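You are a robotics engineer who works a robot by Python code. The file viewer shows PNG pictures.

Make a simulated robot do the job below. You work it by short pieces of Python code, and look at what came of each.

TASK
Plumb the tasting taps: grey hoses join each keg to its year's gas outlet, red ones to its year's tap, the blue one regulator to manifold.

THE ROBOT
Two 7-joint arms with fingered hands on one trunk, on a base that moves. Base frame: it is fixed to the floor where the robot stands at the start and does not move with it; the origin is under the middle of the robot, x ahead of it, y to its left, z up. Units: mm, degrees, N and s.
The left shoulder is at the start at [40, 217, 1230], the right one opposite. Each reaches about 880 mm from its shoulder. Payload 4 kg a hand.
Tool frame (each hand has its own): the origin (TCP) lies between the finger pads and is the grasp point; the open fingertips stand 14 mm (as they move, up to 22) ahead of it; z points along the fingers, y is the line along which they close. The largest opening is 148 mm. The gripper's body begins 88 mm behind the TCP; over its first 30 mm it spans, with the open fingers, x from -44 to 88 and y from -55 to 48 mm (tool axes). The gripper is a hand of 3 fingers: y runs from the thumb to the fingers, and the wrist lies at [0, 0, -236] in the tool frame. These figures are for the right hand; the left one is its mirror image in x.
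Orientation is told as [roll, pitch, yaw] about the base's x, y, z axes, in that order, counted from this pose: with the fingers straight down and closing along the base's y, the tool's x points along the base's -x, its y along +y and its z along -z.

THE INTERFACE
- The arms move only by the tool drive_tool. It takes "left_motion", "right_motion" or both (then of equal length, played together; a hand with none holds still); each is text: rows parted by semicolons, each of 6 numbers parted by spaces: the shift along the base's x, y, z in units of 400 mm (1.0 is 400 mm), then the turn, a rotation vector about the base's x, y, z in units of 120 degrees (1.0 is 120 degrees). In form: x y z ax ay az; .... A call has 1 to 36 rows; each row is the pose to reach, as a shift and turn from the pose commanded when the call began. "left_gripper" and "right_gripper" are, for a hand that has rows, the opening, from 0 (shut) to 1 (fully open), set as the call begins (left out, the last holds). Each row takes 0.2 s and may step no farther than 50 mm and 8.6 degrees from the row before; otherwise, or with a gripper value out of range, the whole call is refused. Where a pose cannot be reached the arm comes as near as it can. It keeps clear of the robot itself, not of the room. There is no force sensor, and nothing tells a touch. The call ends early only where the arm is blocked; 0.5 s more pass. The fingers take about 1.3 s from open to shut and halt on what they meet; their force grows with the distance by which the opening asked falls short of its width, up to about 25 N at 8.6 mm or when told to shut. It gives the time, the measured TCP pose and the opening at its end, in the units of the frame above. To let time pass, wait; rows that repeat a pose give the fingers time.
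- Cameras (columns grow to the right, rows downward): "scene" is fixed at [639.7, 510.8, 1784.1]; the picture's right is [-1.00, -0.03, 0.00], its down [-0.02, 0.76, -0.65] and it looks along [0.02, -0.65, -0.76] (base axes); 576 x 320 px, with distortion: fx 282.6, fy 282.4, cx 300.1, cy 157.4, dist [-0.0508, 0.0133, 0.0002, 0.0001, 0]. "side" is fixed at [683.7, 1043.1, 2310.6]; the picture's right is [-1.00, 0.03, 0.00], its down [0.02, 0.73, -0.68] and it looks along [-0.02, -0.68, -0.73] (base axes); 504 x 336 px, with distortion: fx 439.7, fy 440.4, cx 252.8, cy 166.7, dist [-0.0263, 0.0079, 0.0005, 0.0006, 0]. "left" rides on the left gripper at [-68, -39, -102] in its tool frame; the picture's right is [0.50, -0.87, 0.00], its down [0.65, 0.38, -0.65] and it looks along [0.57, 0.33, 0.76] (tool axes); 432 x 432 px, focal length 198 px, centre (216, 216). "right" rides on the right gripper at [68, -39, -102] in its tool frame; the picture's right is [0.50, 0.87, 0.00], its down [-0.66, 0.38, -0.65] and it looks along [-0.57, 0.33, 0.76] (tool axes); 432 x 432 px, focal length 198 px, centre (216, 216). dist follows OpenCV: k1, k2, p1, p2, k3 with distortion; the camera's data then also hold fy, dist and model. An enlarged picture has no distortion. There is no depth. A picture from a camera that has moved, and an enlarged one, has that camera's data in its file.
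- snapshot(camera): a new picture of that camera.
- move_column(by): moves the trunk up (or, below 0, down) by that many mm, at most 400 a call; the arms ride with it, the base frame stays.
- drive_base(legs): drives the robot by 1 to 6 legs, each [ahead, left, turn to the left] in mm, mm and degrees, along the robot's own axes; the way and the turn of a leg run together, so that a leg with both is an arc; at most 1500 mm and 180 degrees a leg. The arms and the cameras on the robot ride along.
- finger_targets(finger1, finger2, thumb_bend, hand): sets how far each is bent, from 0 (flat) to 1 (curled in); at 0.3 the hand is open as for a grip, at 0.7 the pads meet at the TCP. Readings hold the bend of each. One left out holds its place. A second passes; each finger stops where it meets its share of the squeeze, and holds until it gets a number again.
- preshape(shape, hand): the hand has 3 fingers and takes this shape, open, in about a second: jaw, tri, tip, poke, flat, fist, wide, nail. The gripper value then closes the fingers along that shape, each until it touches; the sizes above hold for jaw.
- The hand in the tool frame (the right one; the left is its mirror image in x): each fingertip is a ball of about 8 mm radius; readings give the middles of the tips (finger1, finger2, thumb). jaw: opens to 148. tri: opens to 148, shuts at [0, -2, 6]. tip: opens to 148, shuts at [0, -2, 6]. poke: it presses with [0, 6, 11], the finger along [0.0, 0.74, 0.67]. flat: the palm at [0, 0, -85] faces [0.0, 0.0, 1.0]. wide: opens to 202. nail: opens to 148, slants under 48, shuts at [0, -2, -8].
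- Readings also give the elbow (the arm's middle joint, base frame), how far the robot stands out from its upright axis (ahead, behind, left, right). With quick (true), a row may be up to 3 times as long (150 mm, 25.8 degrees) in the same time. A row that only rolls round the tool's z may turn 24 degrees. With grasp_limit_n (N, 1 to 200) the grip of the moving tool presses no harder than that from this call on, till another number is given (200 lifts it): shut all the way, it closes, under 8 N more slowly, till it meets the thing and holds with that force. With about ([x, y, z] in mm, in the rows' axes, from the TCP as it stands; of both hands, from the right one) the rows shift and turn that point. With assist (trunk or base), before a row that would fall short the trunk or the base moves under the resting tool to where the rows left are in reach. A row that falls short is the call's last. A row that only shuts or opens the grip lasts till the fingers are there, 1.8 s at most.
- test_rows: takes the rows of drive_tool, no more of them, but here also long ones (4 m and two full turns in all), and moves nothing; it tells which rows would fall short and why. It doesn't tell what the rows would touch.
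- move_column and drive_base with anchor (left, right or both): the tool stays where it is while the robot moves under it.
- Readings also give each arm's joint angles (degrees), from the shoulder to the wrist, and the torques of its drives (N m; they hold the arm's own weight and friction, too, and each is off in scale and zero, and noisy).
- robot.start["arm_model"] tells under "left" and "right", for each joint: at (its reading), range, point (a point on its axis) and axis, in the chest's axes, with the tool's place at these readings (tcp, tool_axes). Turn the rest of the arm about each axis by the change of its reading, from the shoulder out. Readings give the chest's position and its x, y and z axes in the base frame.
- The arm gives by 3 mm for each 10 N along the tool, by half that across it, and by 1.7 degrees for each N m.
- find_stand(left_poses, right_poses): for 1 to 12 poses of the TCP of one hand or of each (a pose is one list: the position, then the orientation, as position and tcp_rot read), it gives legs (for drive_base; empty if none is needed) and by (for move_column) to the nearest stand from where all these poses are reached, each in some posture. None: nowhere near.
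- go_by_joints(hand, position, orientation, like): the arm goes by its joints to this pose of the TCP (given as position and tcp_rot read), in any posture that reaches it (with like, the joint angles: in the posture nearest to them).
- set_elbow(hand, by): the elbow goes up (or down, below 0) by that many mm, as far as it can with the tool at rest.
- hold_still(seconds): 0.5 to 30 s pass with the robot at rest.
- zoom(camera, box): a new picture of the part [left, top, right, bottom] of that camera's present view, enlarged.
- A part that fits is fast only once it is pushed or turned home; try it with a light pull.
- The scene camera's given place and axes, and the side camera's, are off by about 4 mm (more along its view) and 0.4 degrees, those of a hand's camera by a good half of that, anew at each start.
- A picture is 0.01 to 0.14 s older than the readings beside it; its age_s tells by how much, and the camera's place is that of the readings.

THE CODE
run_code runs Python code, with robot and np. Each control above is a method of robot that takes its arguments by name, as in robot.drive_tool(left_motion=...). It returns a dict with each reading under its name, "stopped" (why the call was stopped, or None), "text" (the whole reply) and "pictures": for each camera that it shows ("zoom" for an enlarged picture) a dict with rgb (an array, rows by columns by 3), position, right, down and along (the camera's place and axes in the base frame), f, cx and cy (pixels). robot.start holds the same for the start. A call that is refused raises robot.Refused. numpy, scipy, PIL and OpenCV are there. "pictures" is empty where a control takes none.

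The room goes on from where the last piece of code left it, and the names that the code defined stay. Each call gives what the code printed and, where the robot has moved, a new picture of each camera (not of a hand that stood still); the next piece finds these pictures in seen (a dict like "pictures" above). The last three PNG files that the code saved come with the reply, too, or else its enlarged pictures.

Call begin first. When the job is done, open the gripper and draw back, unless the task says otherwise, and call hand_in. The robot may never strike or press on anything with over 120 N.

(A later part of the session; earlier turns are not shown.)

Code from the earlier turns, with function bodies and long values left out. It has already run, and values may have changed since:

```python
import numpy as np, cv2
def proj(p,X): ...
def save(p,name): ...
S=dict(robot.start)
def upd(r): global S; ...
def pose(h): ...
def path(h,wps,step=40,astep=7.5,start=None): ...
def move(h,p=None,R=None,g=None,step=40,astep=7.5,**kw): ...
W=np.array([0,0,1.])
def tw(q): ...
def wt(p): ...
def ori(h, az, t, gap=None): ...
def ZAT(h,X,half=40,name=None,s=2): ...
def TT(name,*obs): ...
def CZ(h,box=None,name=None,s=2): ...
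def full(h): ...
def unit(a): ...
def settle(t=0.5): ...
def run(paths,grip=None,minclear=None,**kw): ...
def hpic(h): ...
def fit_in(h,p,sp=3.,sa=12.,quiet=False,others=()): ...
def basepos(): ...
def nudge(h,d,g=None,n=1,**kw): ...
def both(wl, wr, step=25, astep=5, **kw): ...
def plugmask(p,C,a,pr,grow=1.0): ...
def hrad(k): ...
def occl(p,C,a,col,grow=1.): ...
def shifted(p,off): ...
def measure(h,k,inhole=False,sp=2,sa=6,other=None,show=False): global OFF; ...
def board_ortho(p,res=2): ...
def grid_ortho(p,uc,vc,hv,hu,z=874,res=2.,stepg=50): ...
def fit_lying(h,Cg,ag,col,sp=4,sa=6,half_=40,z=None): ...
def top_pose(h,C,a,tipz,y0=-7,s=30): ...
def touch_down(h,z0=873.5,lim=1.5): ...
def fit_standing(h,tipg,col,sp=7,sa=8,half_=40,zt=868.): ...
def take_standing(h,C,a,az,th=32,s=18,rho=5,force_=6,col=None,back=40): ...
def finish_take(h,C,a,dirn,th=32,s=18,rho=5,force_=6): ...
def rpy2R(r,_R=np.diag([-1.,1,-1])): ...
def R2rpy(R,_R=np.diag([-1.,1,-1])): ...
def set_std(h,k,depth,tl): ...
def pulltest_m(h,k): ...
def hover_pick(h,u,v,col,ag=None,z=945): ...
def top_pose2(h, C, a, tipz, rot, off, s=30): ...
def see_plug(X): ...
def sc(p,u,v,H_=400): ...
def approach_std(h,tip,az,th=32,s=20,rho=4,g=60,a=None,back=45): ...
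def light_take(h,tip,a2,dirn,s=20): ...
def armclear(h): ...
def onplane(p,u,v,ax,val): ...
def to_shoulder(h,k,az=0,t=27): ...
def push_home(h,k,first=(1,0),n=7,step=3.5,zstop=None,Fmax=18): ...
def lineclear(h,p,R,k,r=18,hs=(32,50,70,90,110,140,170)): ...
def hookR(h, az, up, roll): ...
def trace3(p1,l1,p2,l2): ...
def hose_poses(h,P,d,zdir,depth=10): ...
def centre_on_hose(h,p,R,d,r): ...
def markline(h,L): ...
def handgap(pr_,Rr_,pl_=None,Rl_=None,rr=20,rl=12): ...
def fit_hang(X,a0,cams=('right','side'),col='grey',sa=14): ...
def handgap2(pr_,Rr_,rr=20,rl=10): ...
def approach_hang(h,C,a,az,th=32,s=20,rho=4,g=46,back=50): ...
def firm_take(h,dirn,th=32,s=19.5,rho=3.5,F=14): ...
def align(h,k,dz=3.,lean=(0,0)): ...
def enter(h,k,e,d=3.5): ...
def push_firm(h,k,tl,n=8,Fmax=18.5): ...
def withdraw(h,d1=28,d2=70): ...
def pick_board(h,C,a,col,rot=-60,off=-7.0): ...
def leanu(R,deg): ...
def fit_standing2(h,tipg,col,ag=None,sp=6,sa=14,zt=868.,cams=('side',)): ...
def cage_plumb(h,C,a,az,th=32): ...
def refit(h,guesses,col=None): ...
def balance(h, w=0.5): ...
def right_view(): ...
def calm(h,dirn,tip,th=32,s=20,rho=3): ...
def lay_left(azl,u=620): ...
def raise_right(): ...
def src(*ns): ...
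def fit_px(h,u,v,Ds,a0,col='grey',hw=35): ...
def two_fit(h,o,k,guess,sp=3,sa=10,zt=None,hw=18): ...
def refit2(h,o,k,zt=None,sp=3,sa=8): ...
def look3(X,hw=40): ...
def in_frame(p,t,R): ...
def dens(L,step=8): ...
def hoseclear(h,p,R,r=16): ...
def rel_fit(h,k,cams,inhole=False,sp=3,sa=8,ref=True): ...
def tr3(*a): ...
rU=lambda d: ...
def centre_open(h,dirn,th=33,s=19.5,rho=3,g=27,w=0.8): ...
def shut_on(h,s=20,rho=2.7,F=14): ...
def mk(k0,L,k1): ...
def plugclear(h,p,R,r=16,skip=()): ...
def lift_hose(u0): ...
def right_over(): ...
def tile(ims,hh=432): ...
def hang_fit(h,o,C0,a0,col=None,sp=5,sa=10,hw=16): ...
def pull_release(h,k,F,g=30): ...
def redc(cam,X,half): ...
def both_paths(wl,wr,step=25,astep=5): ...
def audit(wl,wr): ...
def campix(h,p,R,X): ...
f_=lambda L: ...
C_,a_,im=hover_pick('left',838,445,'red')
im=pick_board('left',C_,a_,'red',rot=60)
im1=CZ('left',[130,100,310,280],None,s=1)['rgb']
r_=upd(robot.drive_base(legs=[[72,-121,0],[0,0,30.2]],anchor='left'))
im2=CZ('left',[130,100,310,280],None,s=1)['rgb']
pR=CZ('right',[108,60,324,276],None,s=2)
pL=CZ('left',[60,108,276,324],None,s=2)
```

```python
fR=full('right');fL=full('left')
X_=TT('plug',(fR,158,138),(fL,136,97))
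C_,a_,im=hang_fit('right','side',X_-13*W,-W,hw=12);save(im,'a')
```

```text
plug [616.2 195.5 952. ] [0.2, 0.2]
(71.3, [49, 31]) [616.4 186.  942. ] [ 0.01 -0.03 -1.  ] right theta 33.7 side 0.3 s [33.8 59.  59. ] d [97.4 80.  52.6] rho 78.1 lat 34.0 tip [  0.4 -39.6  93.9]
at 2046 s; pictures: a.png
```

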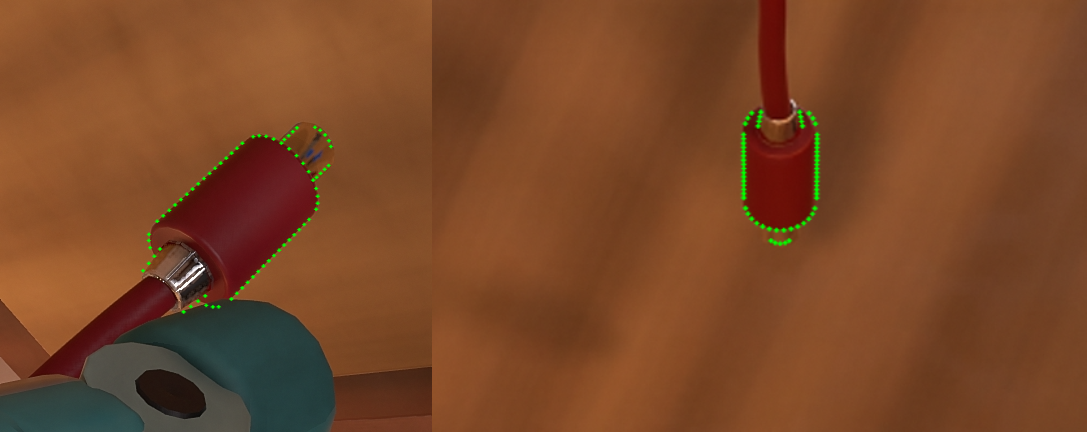

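```python
dirn,im=approach_hang('right',C_,a_,95,th=33,s=20,rho=3,g=50,back=35)
im2=centre_open('right',dirn,s=20,w=1.2);save(np.hstack([im,im2]),'a')
```

```text
(45.4, [56]) right theta 31.5 side -0.0 s [-1.8 24.3 23.9] d [44.6 28.7 27.8] rho 20.1 lat 0.9 tip [ 0.3 -0.8 38.6]
(51.2, [57]) right theta 33.4 side 0.8 s [ 2.8 20.3 18.9] d [20.4 22.4 16.7] rho 2.2 lat 3.3 tip [13.   3.3 29. ]
at 2054 s; pictures: scene, right, side, a.png
```

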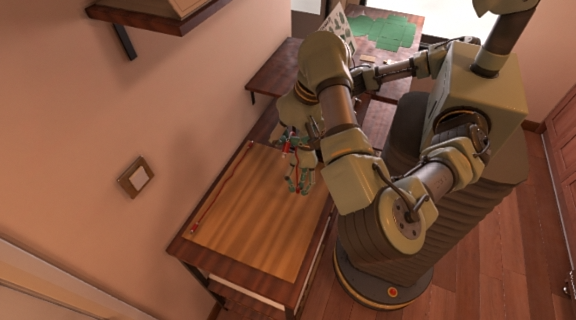

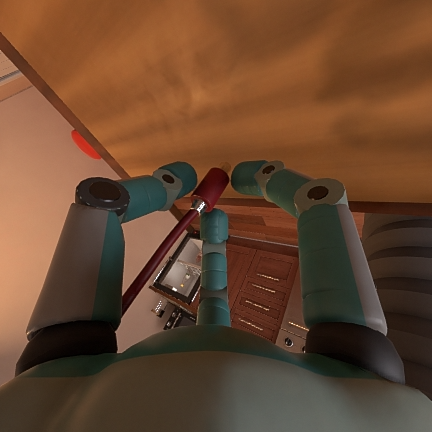

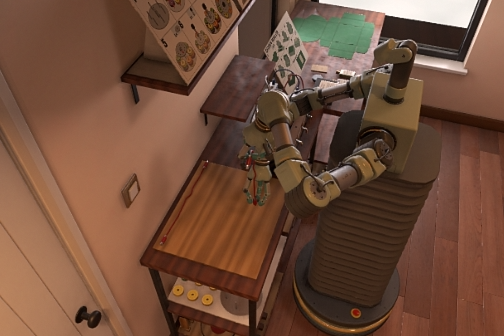

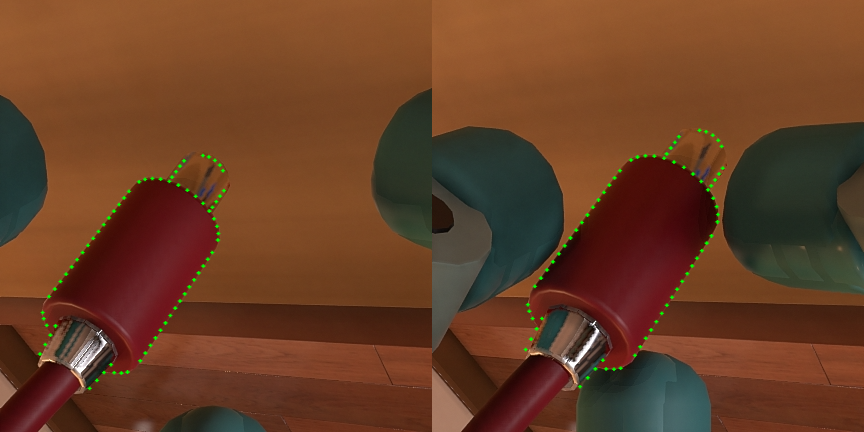

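```python
settle(1.5);i0=fit_in('right',hpic('right'),3,8);settle(0.5);i0=fit_in('right',hpic('right'),3,8)
im=shut_on('right',s=20,F=14);save(np.hstack([i0,im]),'a')
```

```text
(50.3, [61]) right theta 35.0 side 1.0 s [ 3.4 21.8 20.2] d [20.2 22.8 16.2] rho 2.3 lat 3.9 tip [14.5  3.3 29.5]
(1.8, [14]) right theta 37.7 side 6.2 s [ 2.3 23.3 18.5] d [18.7 22.8 16.8] rho 0.5 lat 4.3 tip [17.3  1.7 27.2]
corr [ 4.2 -1.3  0.9]
gap 0.4 [[7.3, 4.3, 5.8], [-5.9, 3.8, 6.7], [0.3, -5.9, 6.5]]
(10.8, [4]) right theta 15.9 side 7.3 s [ 9.7 12.8 11.4] d [10.7  2.2 10.5] rho 1.4 lat -5.2 tip [ 3.6  4.5 29.7]
gap 0.4 [[6.4, 3.8, 5.9], [-4.6, 4.1, 7.1], [0.2, -5.4, 5.8]]
(13.4, [5]) right theta 18.1 side 7.1 s [ 9.4 11.9 12. ] d [ 9.8  1.  10.1] rho 1.5 lat -5.3 tip [ 4.2  5.  29.3]
at 2067 s; pictures: scene, right, side, a.png
```

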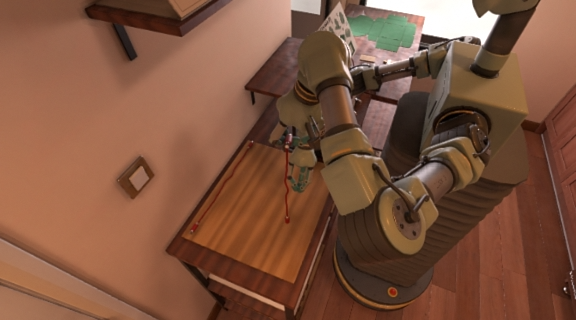

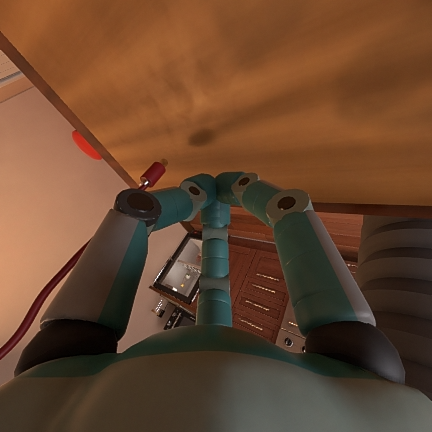

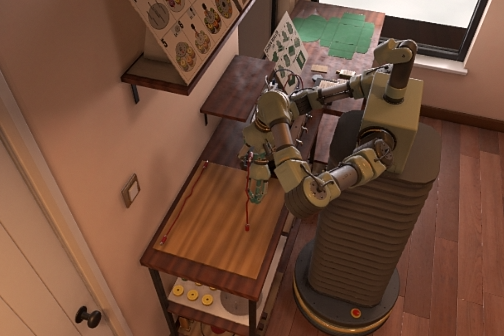

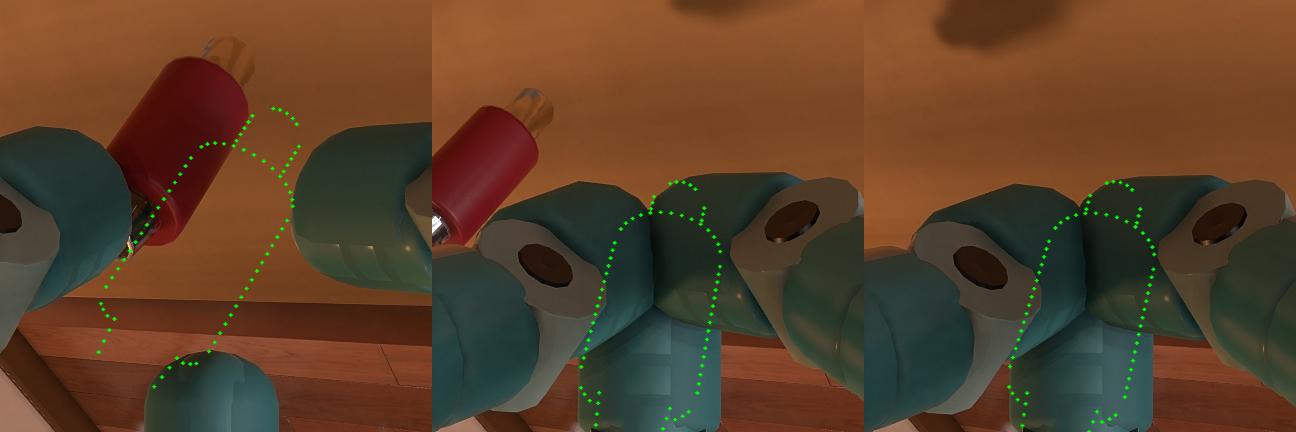

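```python
CZ('left',[108,80,324,296],'a',s=2);print(S['left_fingertips'])
ZAT('scene',pose('left')[0],24,'b',s=2)
```

```text
[[-15.5, 7.4, -6.3], [1.2, 0.7, -7.3], [-0.2, -12.0, -7.5]]
at 2070 s; pictures: a.png, b.png
```

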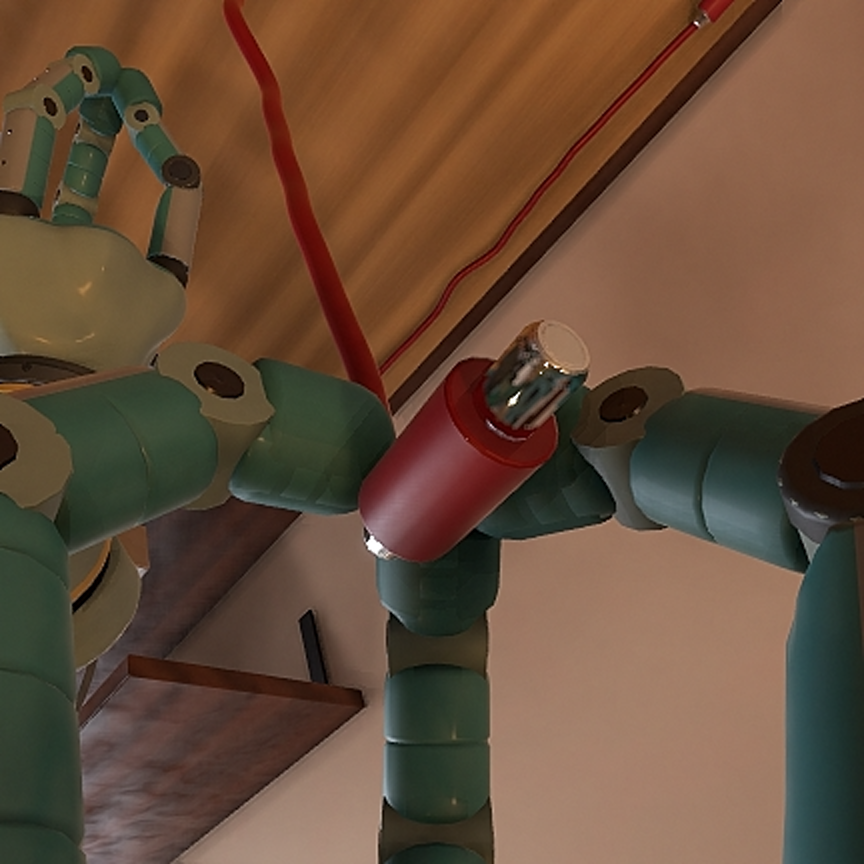

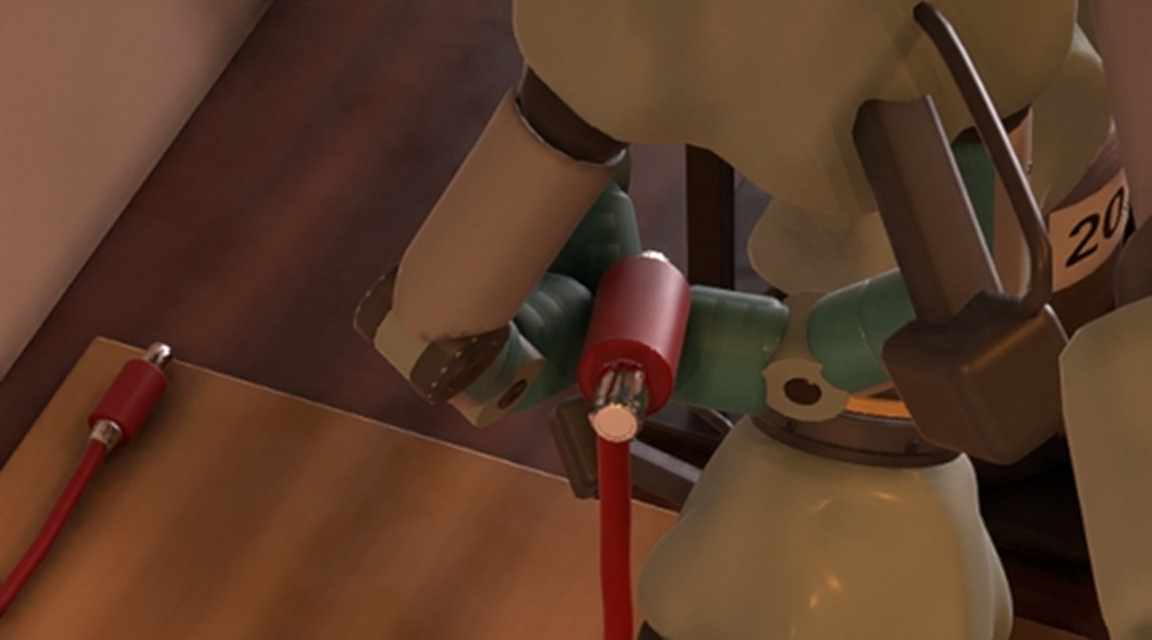

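```python
run({'right':path('right',[(tw([605,185,975]),ori('right',95,32))],20,6)},grip={'right':50/148});settle(10)
fR=full('right');fL=full('left');fS=full('scene');print(S['left_fingertips'])
```

```text
[[-15.5, 7.4, -6.3], [1.2, 0.7, -7.3], [-0.2, -12.0, -7.5]]
at 2084 s; pictures: scene, right, side
```

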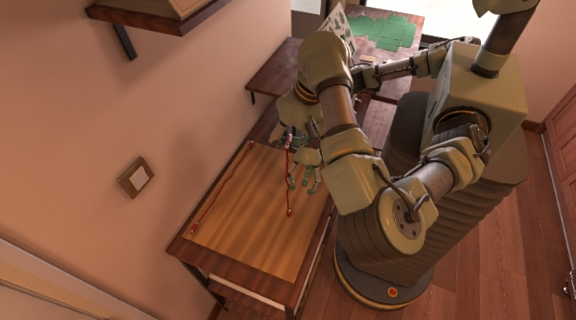

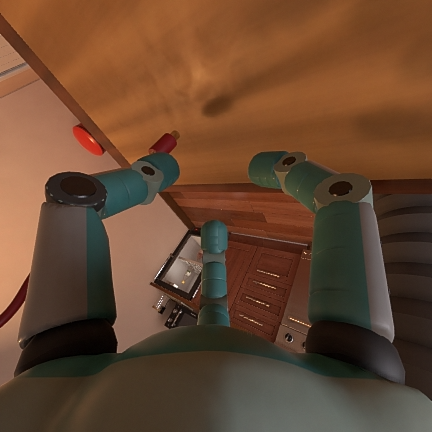

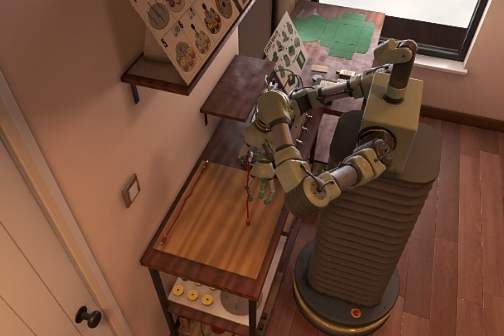

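```python
X_=TT('plug',(fR,164,146),(fS,290,212))
for i in range(4):
    C_,a_=fit_hang(X_,-W,cams=('scene','side','left'),col='red',sa=8);settle(0.5)
```

```text
plug [619.3 269.9 923.5] [2.3, 2.3]
[618.6 278.3 908.3] [ 0.01 -0.01 -1.  ] (81.2, [26, 29, 38])
[619.9 272.9 908.8] [ 0.01 -0.02 -1.  ] (87.2, [20, 29, 38])
[618.7 277.6 908.1] [ 0. -0. -1.] (82.5, [23, 25, 37])
[619.8 273.4 908.4] [ 0.01 -0.03 -1.  ] (83.9, [29, 29, 38])
at 2086 s; pictures: scene, side, a.png
```

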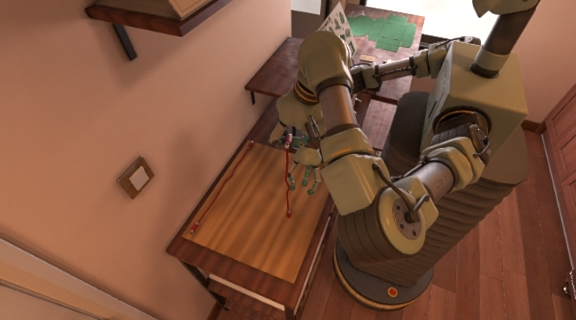

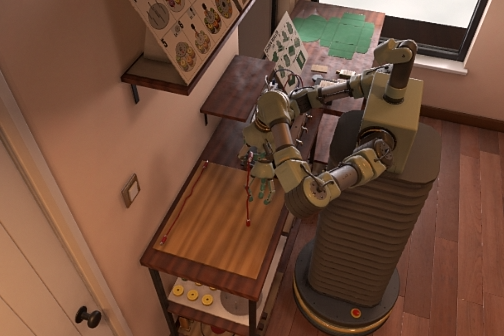

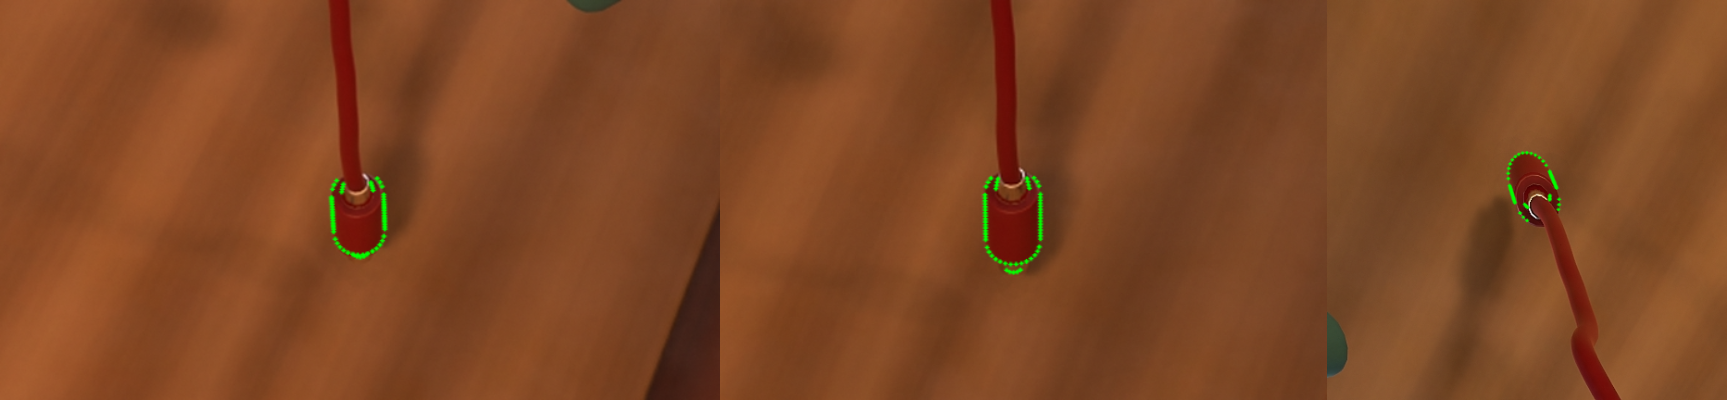

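```python
C_=tw([619.3,275.5,908.4]);a_=-W
dirn,im=approach_hang('right',C_,a_,92,th=33,s=20,rho=3,g=50,back=35)
im2=centre_open('right',dirn,s=20,w=1.2);save(np.hstack([im,im2]),'a')
```

```text
(48.3, [61]) right theta 32.3 side -0.3 s [-2.4 24.3 25. ] d [37.1 27.3 28.9] rho 10.9 lat -0.9 tip [ 5.7  4.5 34.6]
(44.9, [58]) right theta 32.4 side -0.2 s [ 4.3 20.  20.9] d [21.3 19.9 18.8] rho 4.5 lat 0.2 tip [ 9.8  5.5 30.9]
at 2093 s; pictures: scene, right, side, a.png
```

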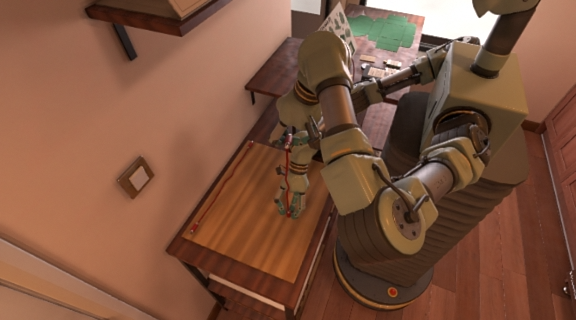

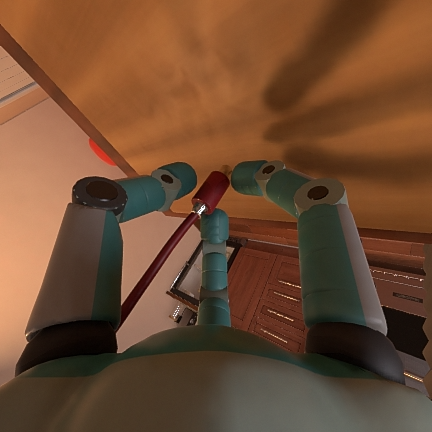

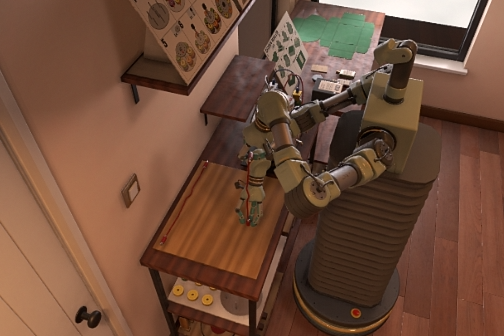

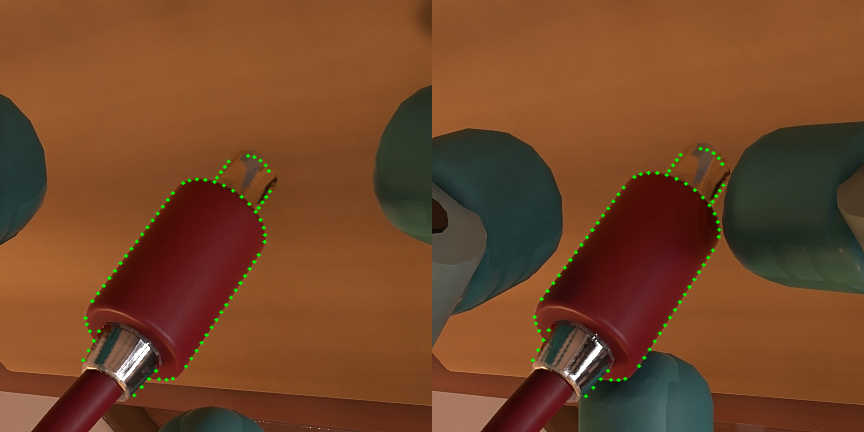

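```python
im=shut_on('right',s=20,F=14);save(im,'a')
```

```text
corr [0.2 1.6 0.5]
gap 15.5 [[11.9, 7.6, 5.2], [-12.6, 7.7, 4.9], [0.6, -14.8, 5.9]]
(30.2, [27]) right theta 26.4 side 4.8 s [10.3 20.9 17.8] d [15.4 12.9 14. ] rho 2.7 lat -0.3 tip [ 9.9  3.2 31.8]
gap 16.0 [[10.9, 6.5, 4.1], [-11.7, 7.0, 5.0], [0.1, -13.6, 4.9]]
(29.7, [25]) right theta 24.2 side 4.3 s [11.7 19.6 18. ] d [14.7 11.7 12.9] rho 2.6 lat -0.4 tip [ 8.6  3.  31.6]
at 2096 s; pictures: scene, right, side, a.png
```

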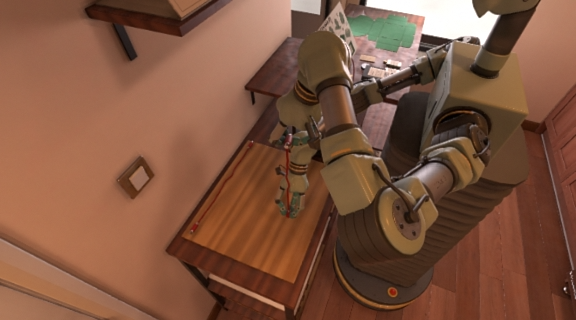

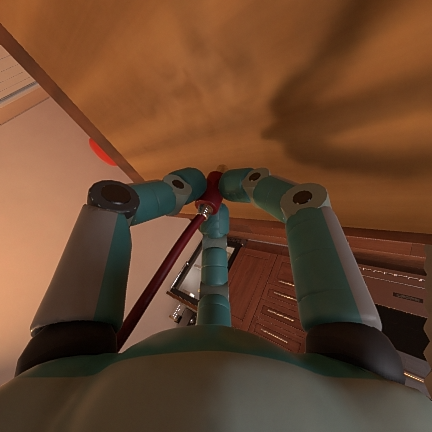

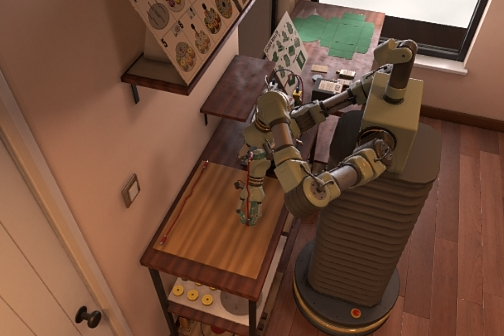

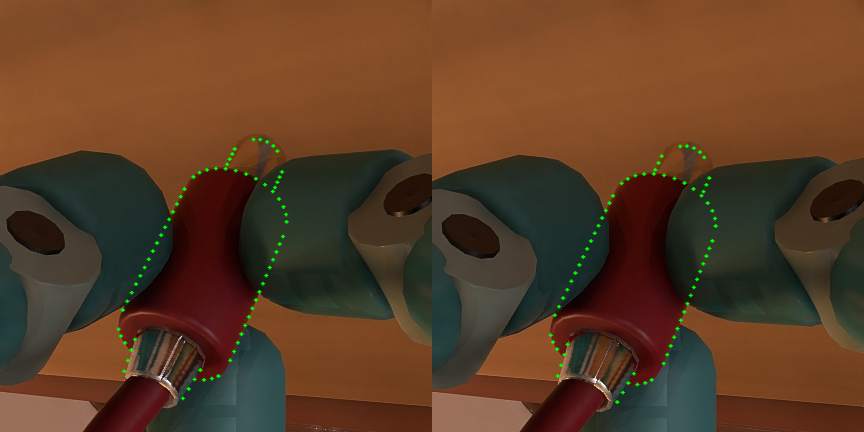

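```python
im0=lay_left(-5)
im1=fit_in('right',hpic('right'),2,8);save(np.hstack([im0,im1]),'a');ZAT('scene',tw([620,300,920]),45,'b',s=2)
```

```text
(33.6, [23]) right theta 24.6 side 6.2 s [11.9 21.6 18.4] d [15.3 10.  14.3] rho 4.0 lat -1.0 tip [ 8.4  2.2 33.1]
at 2109 s; pictures: scene, right, left, side, a.png, b.png
```

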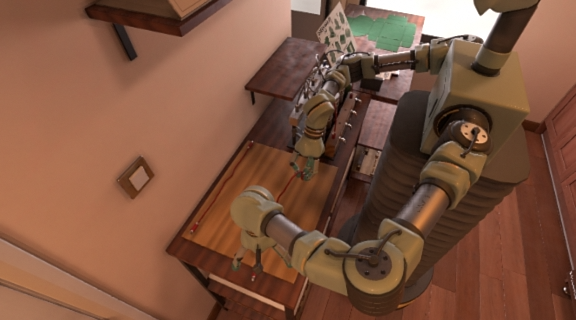

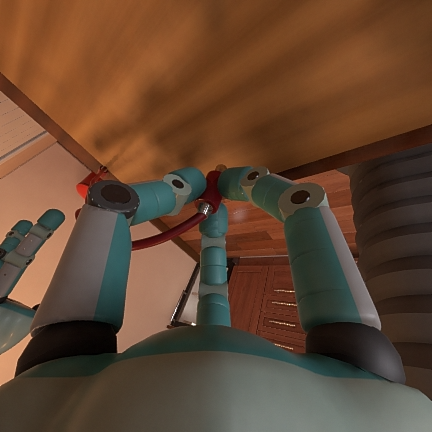

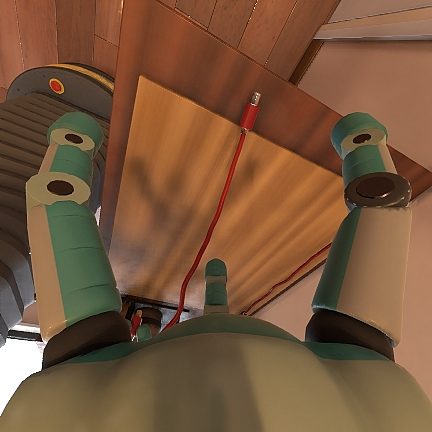

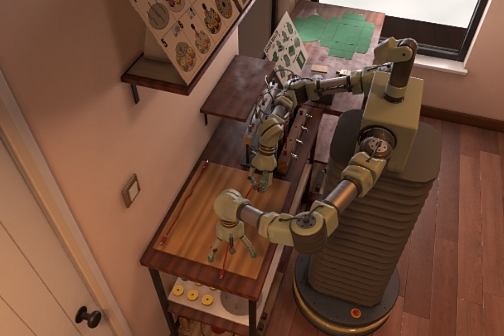

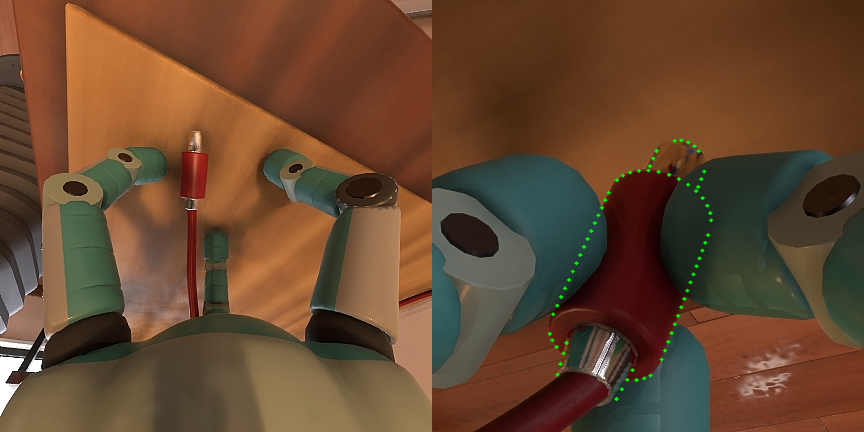

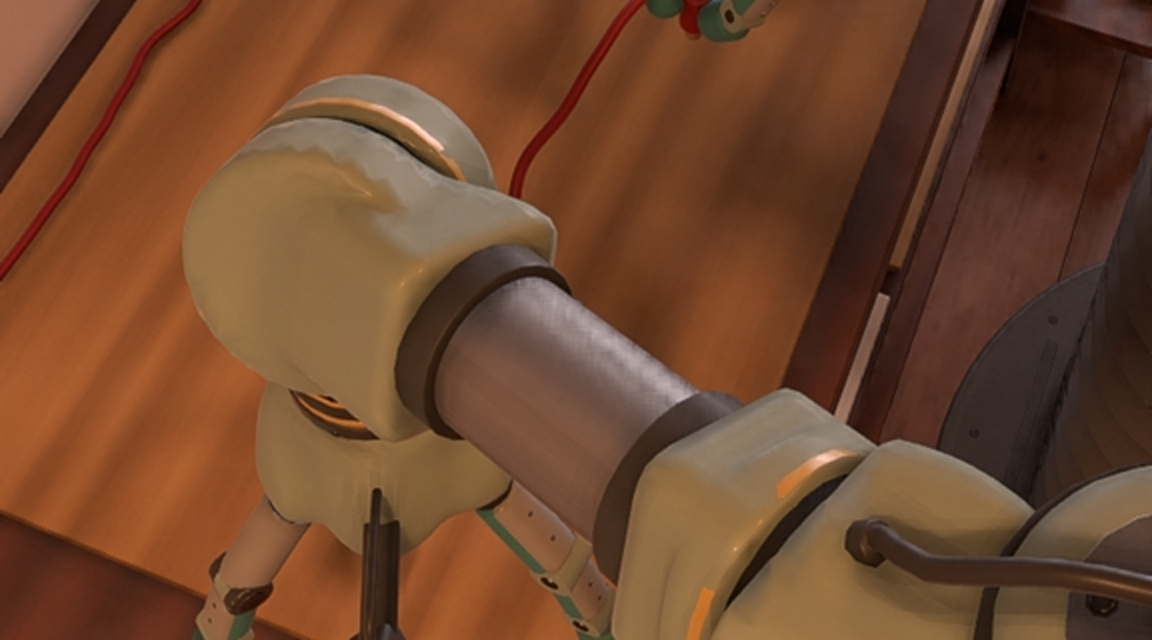

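```python
both([(tw([615,455,1020]),ori('left',-88,32)),(tw([615,420,1000]),ori('left',-88,32))],[(tw([630,140,1120]),ori('right',80,14)),(tw([645,135,1180]),ori('right',74,12))],step=9,astep=7,grip={'left':52/148})
settle(2.5)
im1=fit_in('right',hpic('right'),2,8);save(im1,'b')
fR=full('right');fL=full('left');fS=full('scene')
```

```text
(30.1, [19]) right theta 15.0 side 0.9 s [16.4 21.3 20.5] d [15.2 10.9 14.7] rho 2.8 lat -2.1 tip [ 3.6  3.9 35.4]
at 2119 s; pictures: scene, right, left, side, b.png
```

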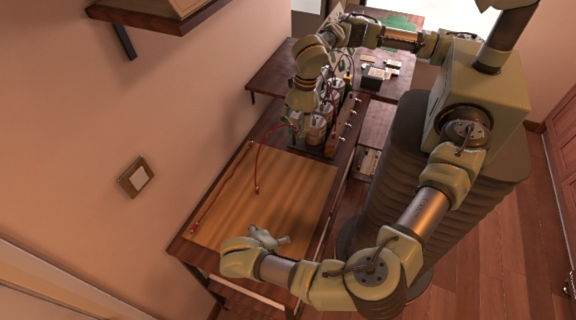

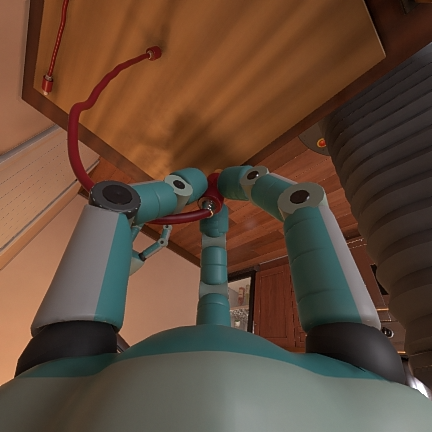

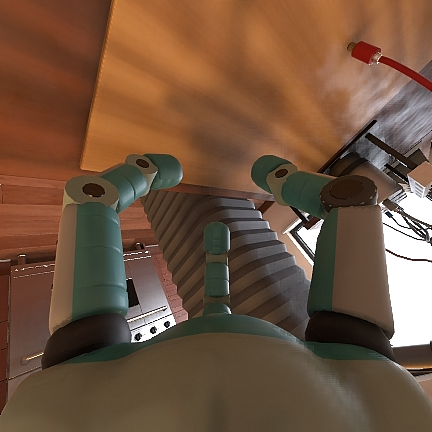

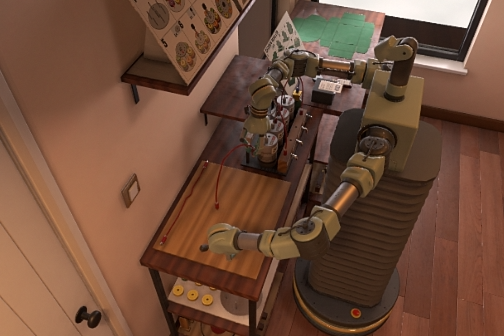

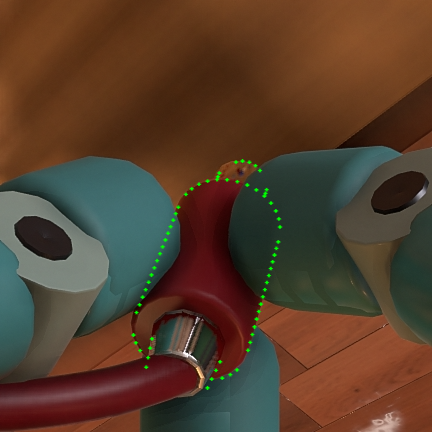

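```python
X_=TT('plug',(fR,154,53),(fL,366,53),(fS,257,190))
move('right',tw([560,150,1190]),ori('right',85,12),step=8,astep=4);settle(2)
fR=full('right');fL=full('left');fS=full('scene')
```

```text
plug [775.6 216.1 894.4] [0.6, 1.9, 1.8]
at 2126 s; pictures: scene, right, side
```

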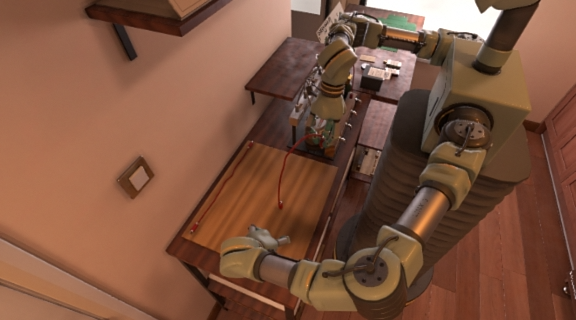

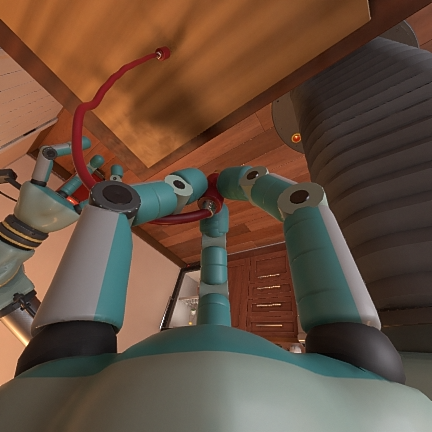

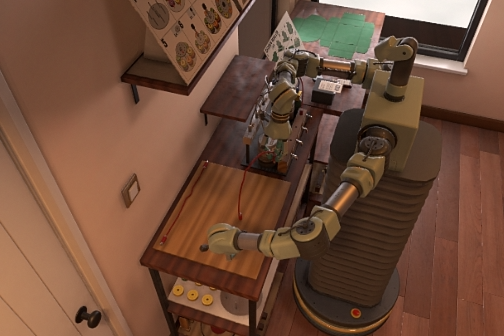

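```python
X_=TT('plug',(fR,163,53),(fS,281,205))
settle(2)
C_,a_=fit_hang(X_,-W,cams=('scene','side','left'),col='red',sa=14);settle(0.5)
C_,a_=fit_hang(C_-13*a_,a_,cams=('scene','side','left'),col='red',sa=8)
```

```text
plug [663.9 242.3 898.2] [0.2, 0.2]
[662.6 235.  888.8] [ 0.01 -0.1  -1.  ] (7.3, [26, 4, 1])
[661.4 234.5 894.1] [ 0.03 -0.11 -0.99] (8.2, [30, 6, 2])
at 2134 s; pictures: scene, side, a.png
```

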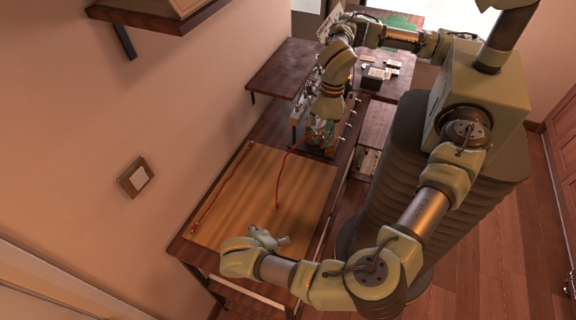

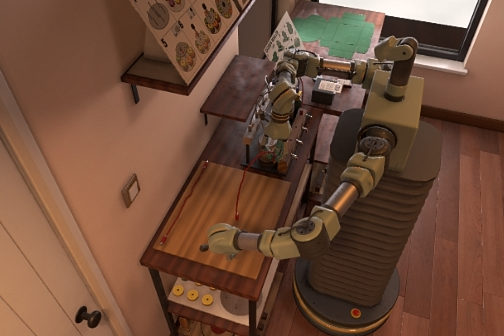

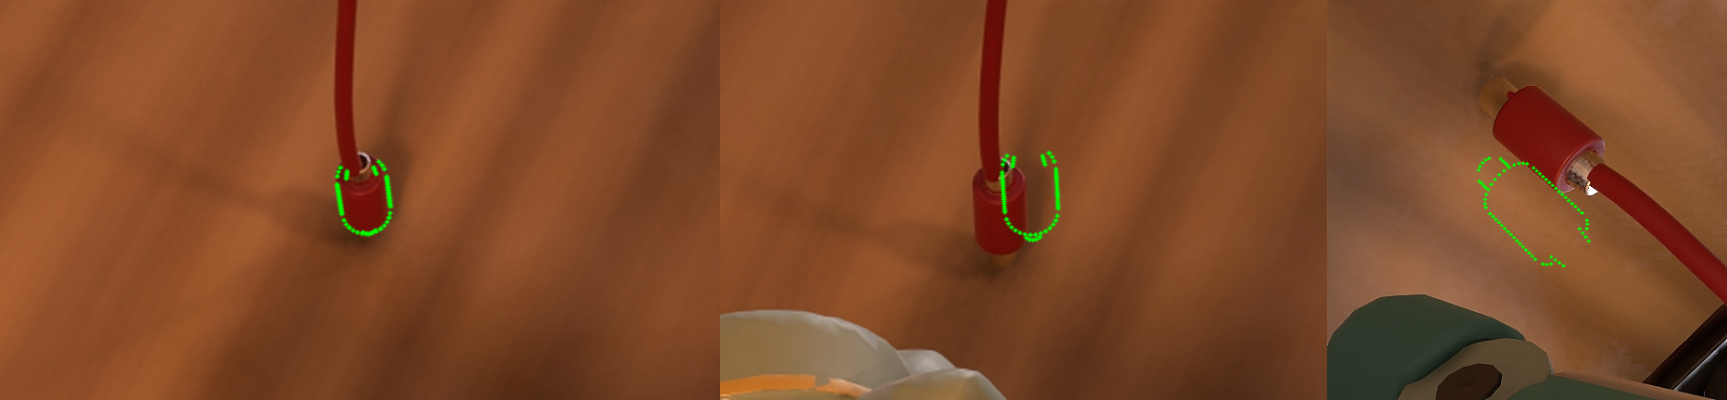

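```python
nudge('right',[0,0,-7],n=3);settle(3)
fR=full('right');fL=full('left')
C_,a_=fit_hang(tw([672,240,894]),-W,cams=('scene','side','left'),col='red',sa=14);settle(0.5)
C_,a_=fit_hang(C_-13*a_,a_,cams=('scene','side','left'),col='red',sa=8)
```

```text
[668.7 230.5 878.8] [ 0.   -0.04 -1.  ] (50.1, [20, 26, 6])
[670.6 226.6 877.1] [-0.02 -0.02 -1.  ] (49.6, [20, 15, 55])
at 2141 s; pictures: scene, right, side, a.png
```

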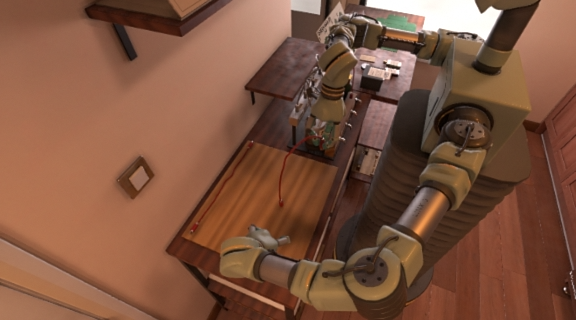

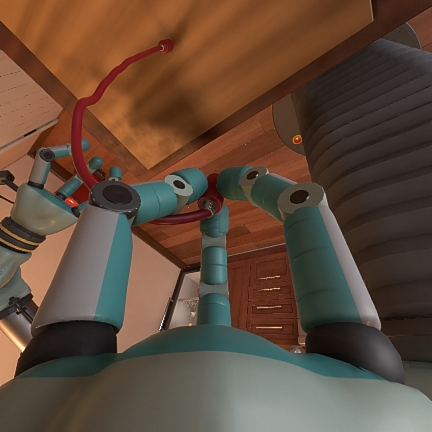

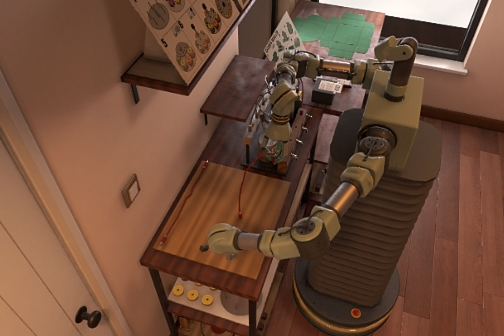

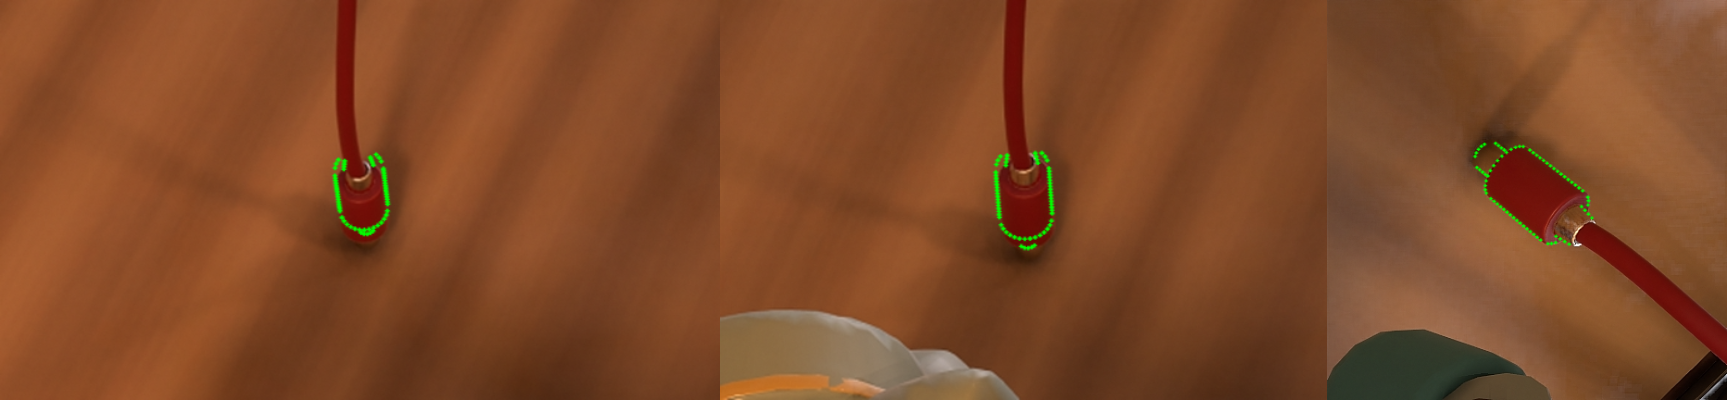

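```python
C_=tw([669,231,880.5]);a_=unit(tw([-0.01,-0.03,-1]))
dirn,im=approach_hang('left',C_,a_,-88,th=33,s=20,rho=3,g=46,back=35)
im2=centre_open('left',dirn,s=20,w=1.0);save(np.hstack([im,im2]),'a')
```

```text
(32.8, [55]) left theta 34.6 side -0.2 s [-1.9 24.3 24.7] d [33.9 25.9 27.9] rho 10.4 lat 0.7 tip [-7.4  5.  34.1]
(30.8, [54]) left theta 30.6 side 3.1 s [ 4.3 19.8 21.1] d [19.1 21.7 19.5] rho 0.6 lat -1.2 tip [-11.4   6.9  29.4]
at 2149 s; pictures: scene, left, side, a.png
```

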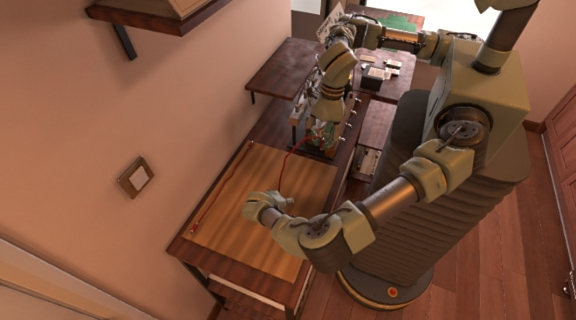

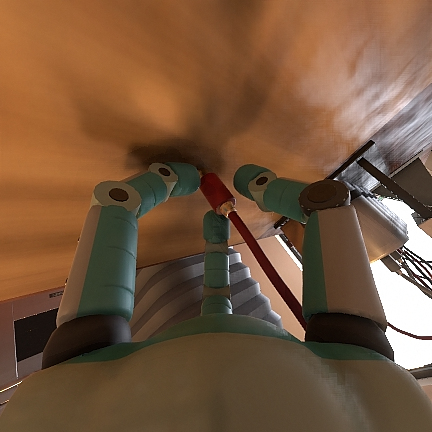

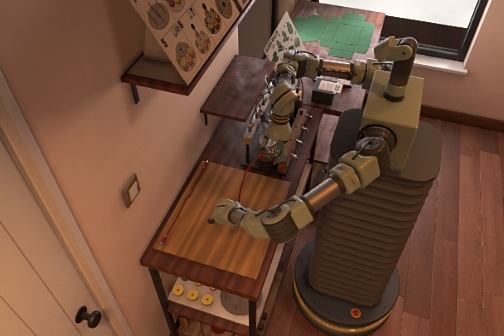

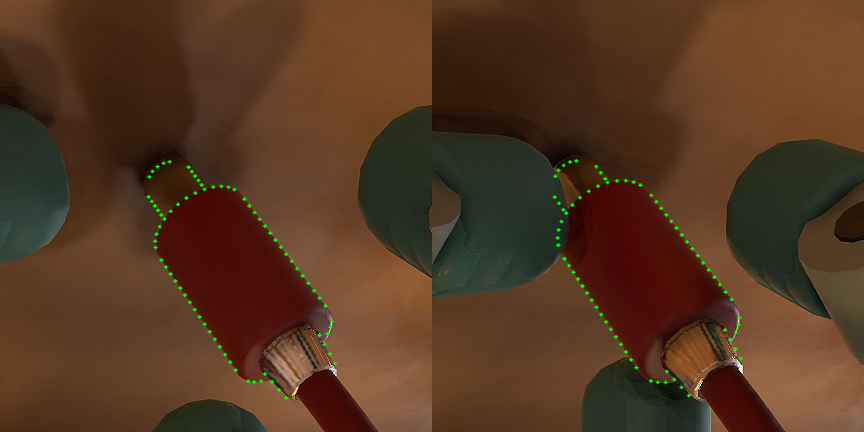

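```python
im=shut_on('left',s=19.8,F=14)
both([(tw([660,260,960]),ori('left',-88,25)),(tw([620,280,1100]),ori('left',-75,18))],[(tw([575,120,1180]),ori('right',82,12)),(tw([575,60,1180]),ori('right',78,12))],step=18,astep=5)
save(np.hstack([im,fit_in('left',hpic('left'),2,8),fit_in('right',hpic('right'),2,8)]),'a')
```

```text
corr [1.2 1.9 0.1]
gap 15.0 [[-11.7, 6.1, 5.6], [11.9, 7.0, 5.8], [0.0, -14.5, 4.7]]
(28.2, [33]) left theta 20.8 side -2.2 s [12.5 19.9 20.2] d [15.9 10.9 14.4] rho 3.6 lat 1.5 tip [-6.   3.9 34.2]
gap 13.7 [[-9.9, 6.2, 5.3], [12.1, 7.0, 5.9], [-0.2, -14.7, 5.1]]
(25.3, [29]) left theta 19.5 side -2.5 s [13.7 19.8 19.6] d [14.8 10.6 15.1] rho 3.7 lat 1.9 tip [-5.3  3.7 34.4]
(29.8, [24]) left theta 16.7 side -1.8 s [14.5 20.5 19.7] d [15.2  9.5 15. ] rho 3.9 lat 1.9 tip [-3.7  3.2 35. ]
(29.8, [20]) right theta 9.2 side -1.1 s [16.4 18.2 19. ] d [14.1 12.3 14. ] rho 1.8 lat -1.0 tip [ 1.7  2.8 34.4]
at 2156 s; pictures: scene, right, left, side, a.png
```

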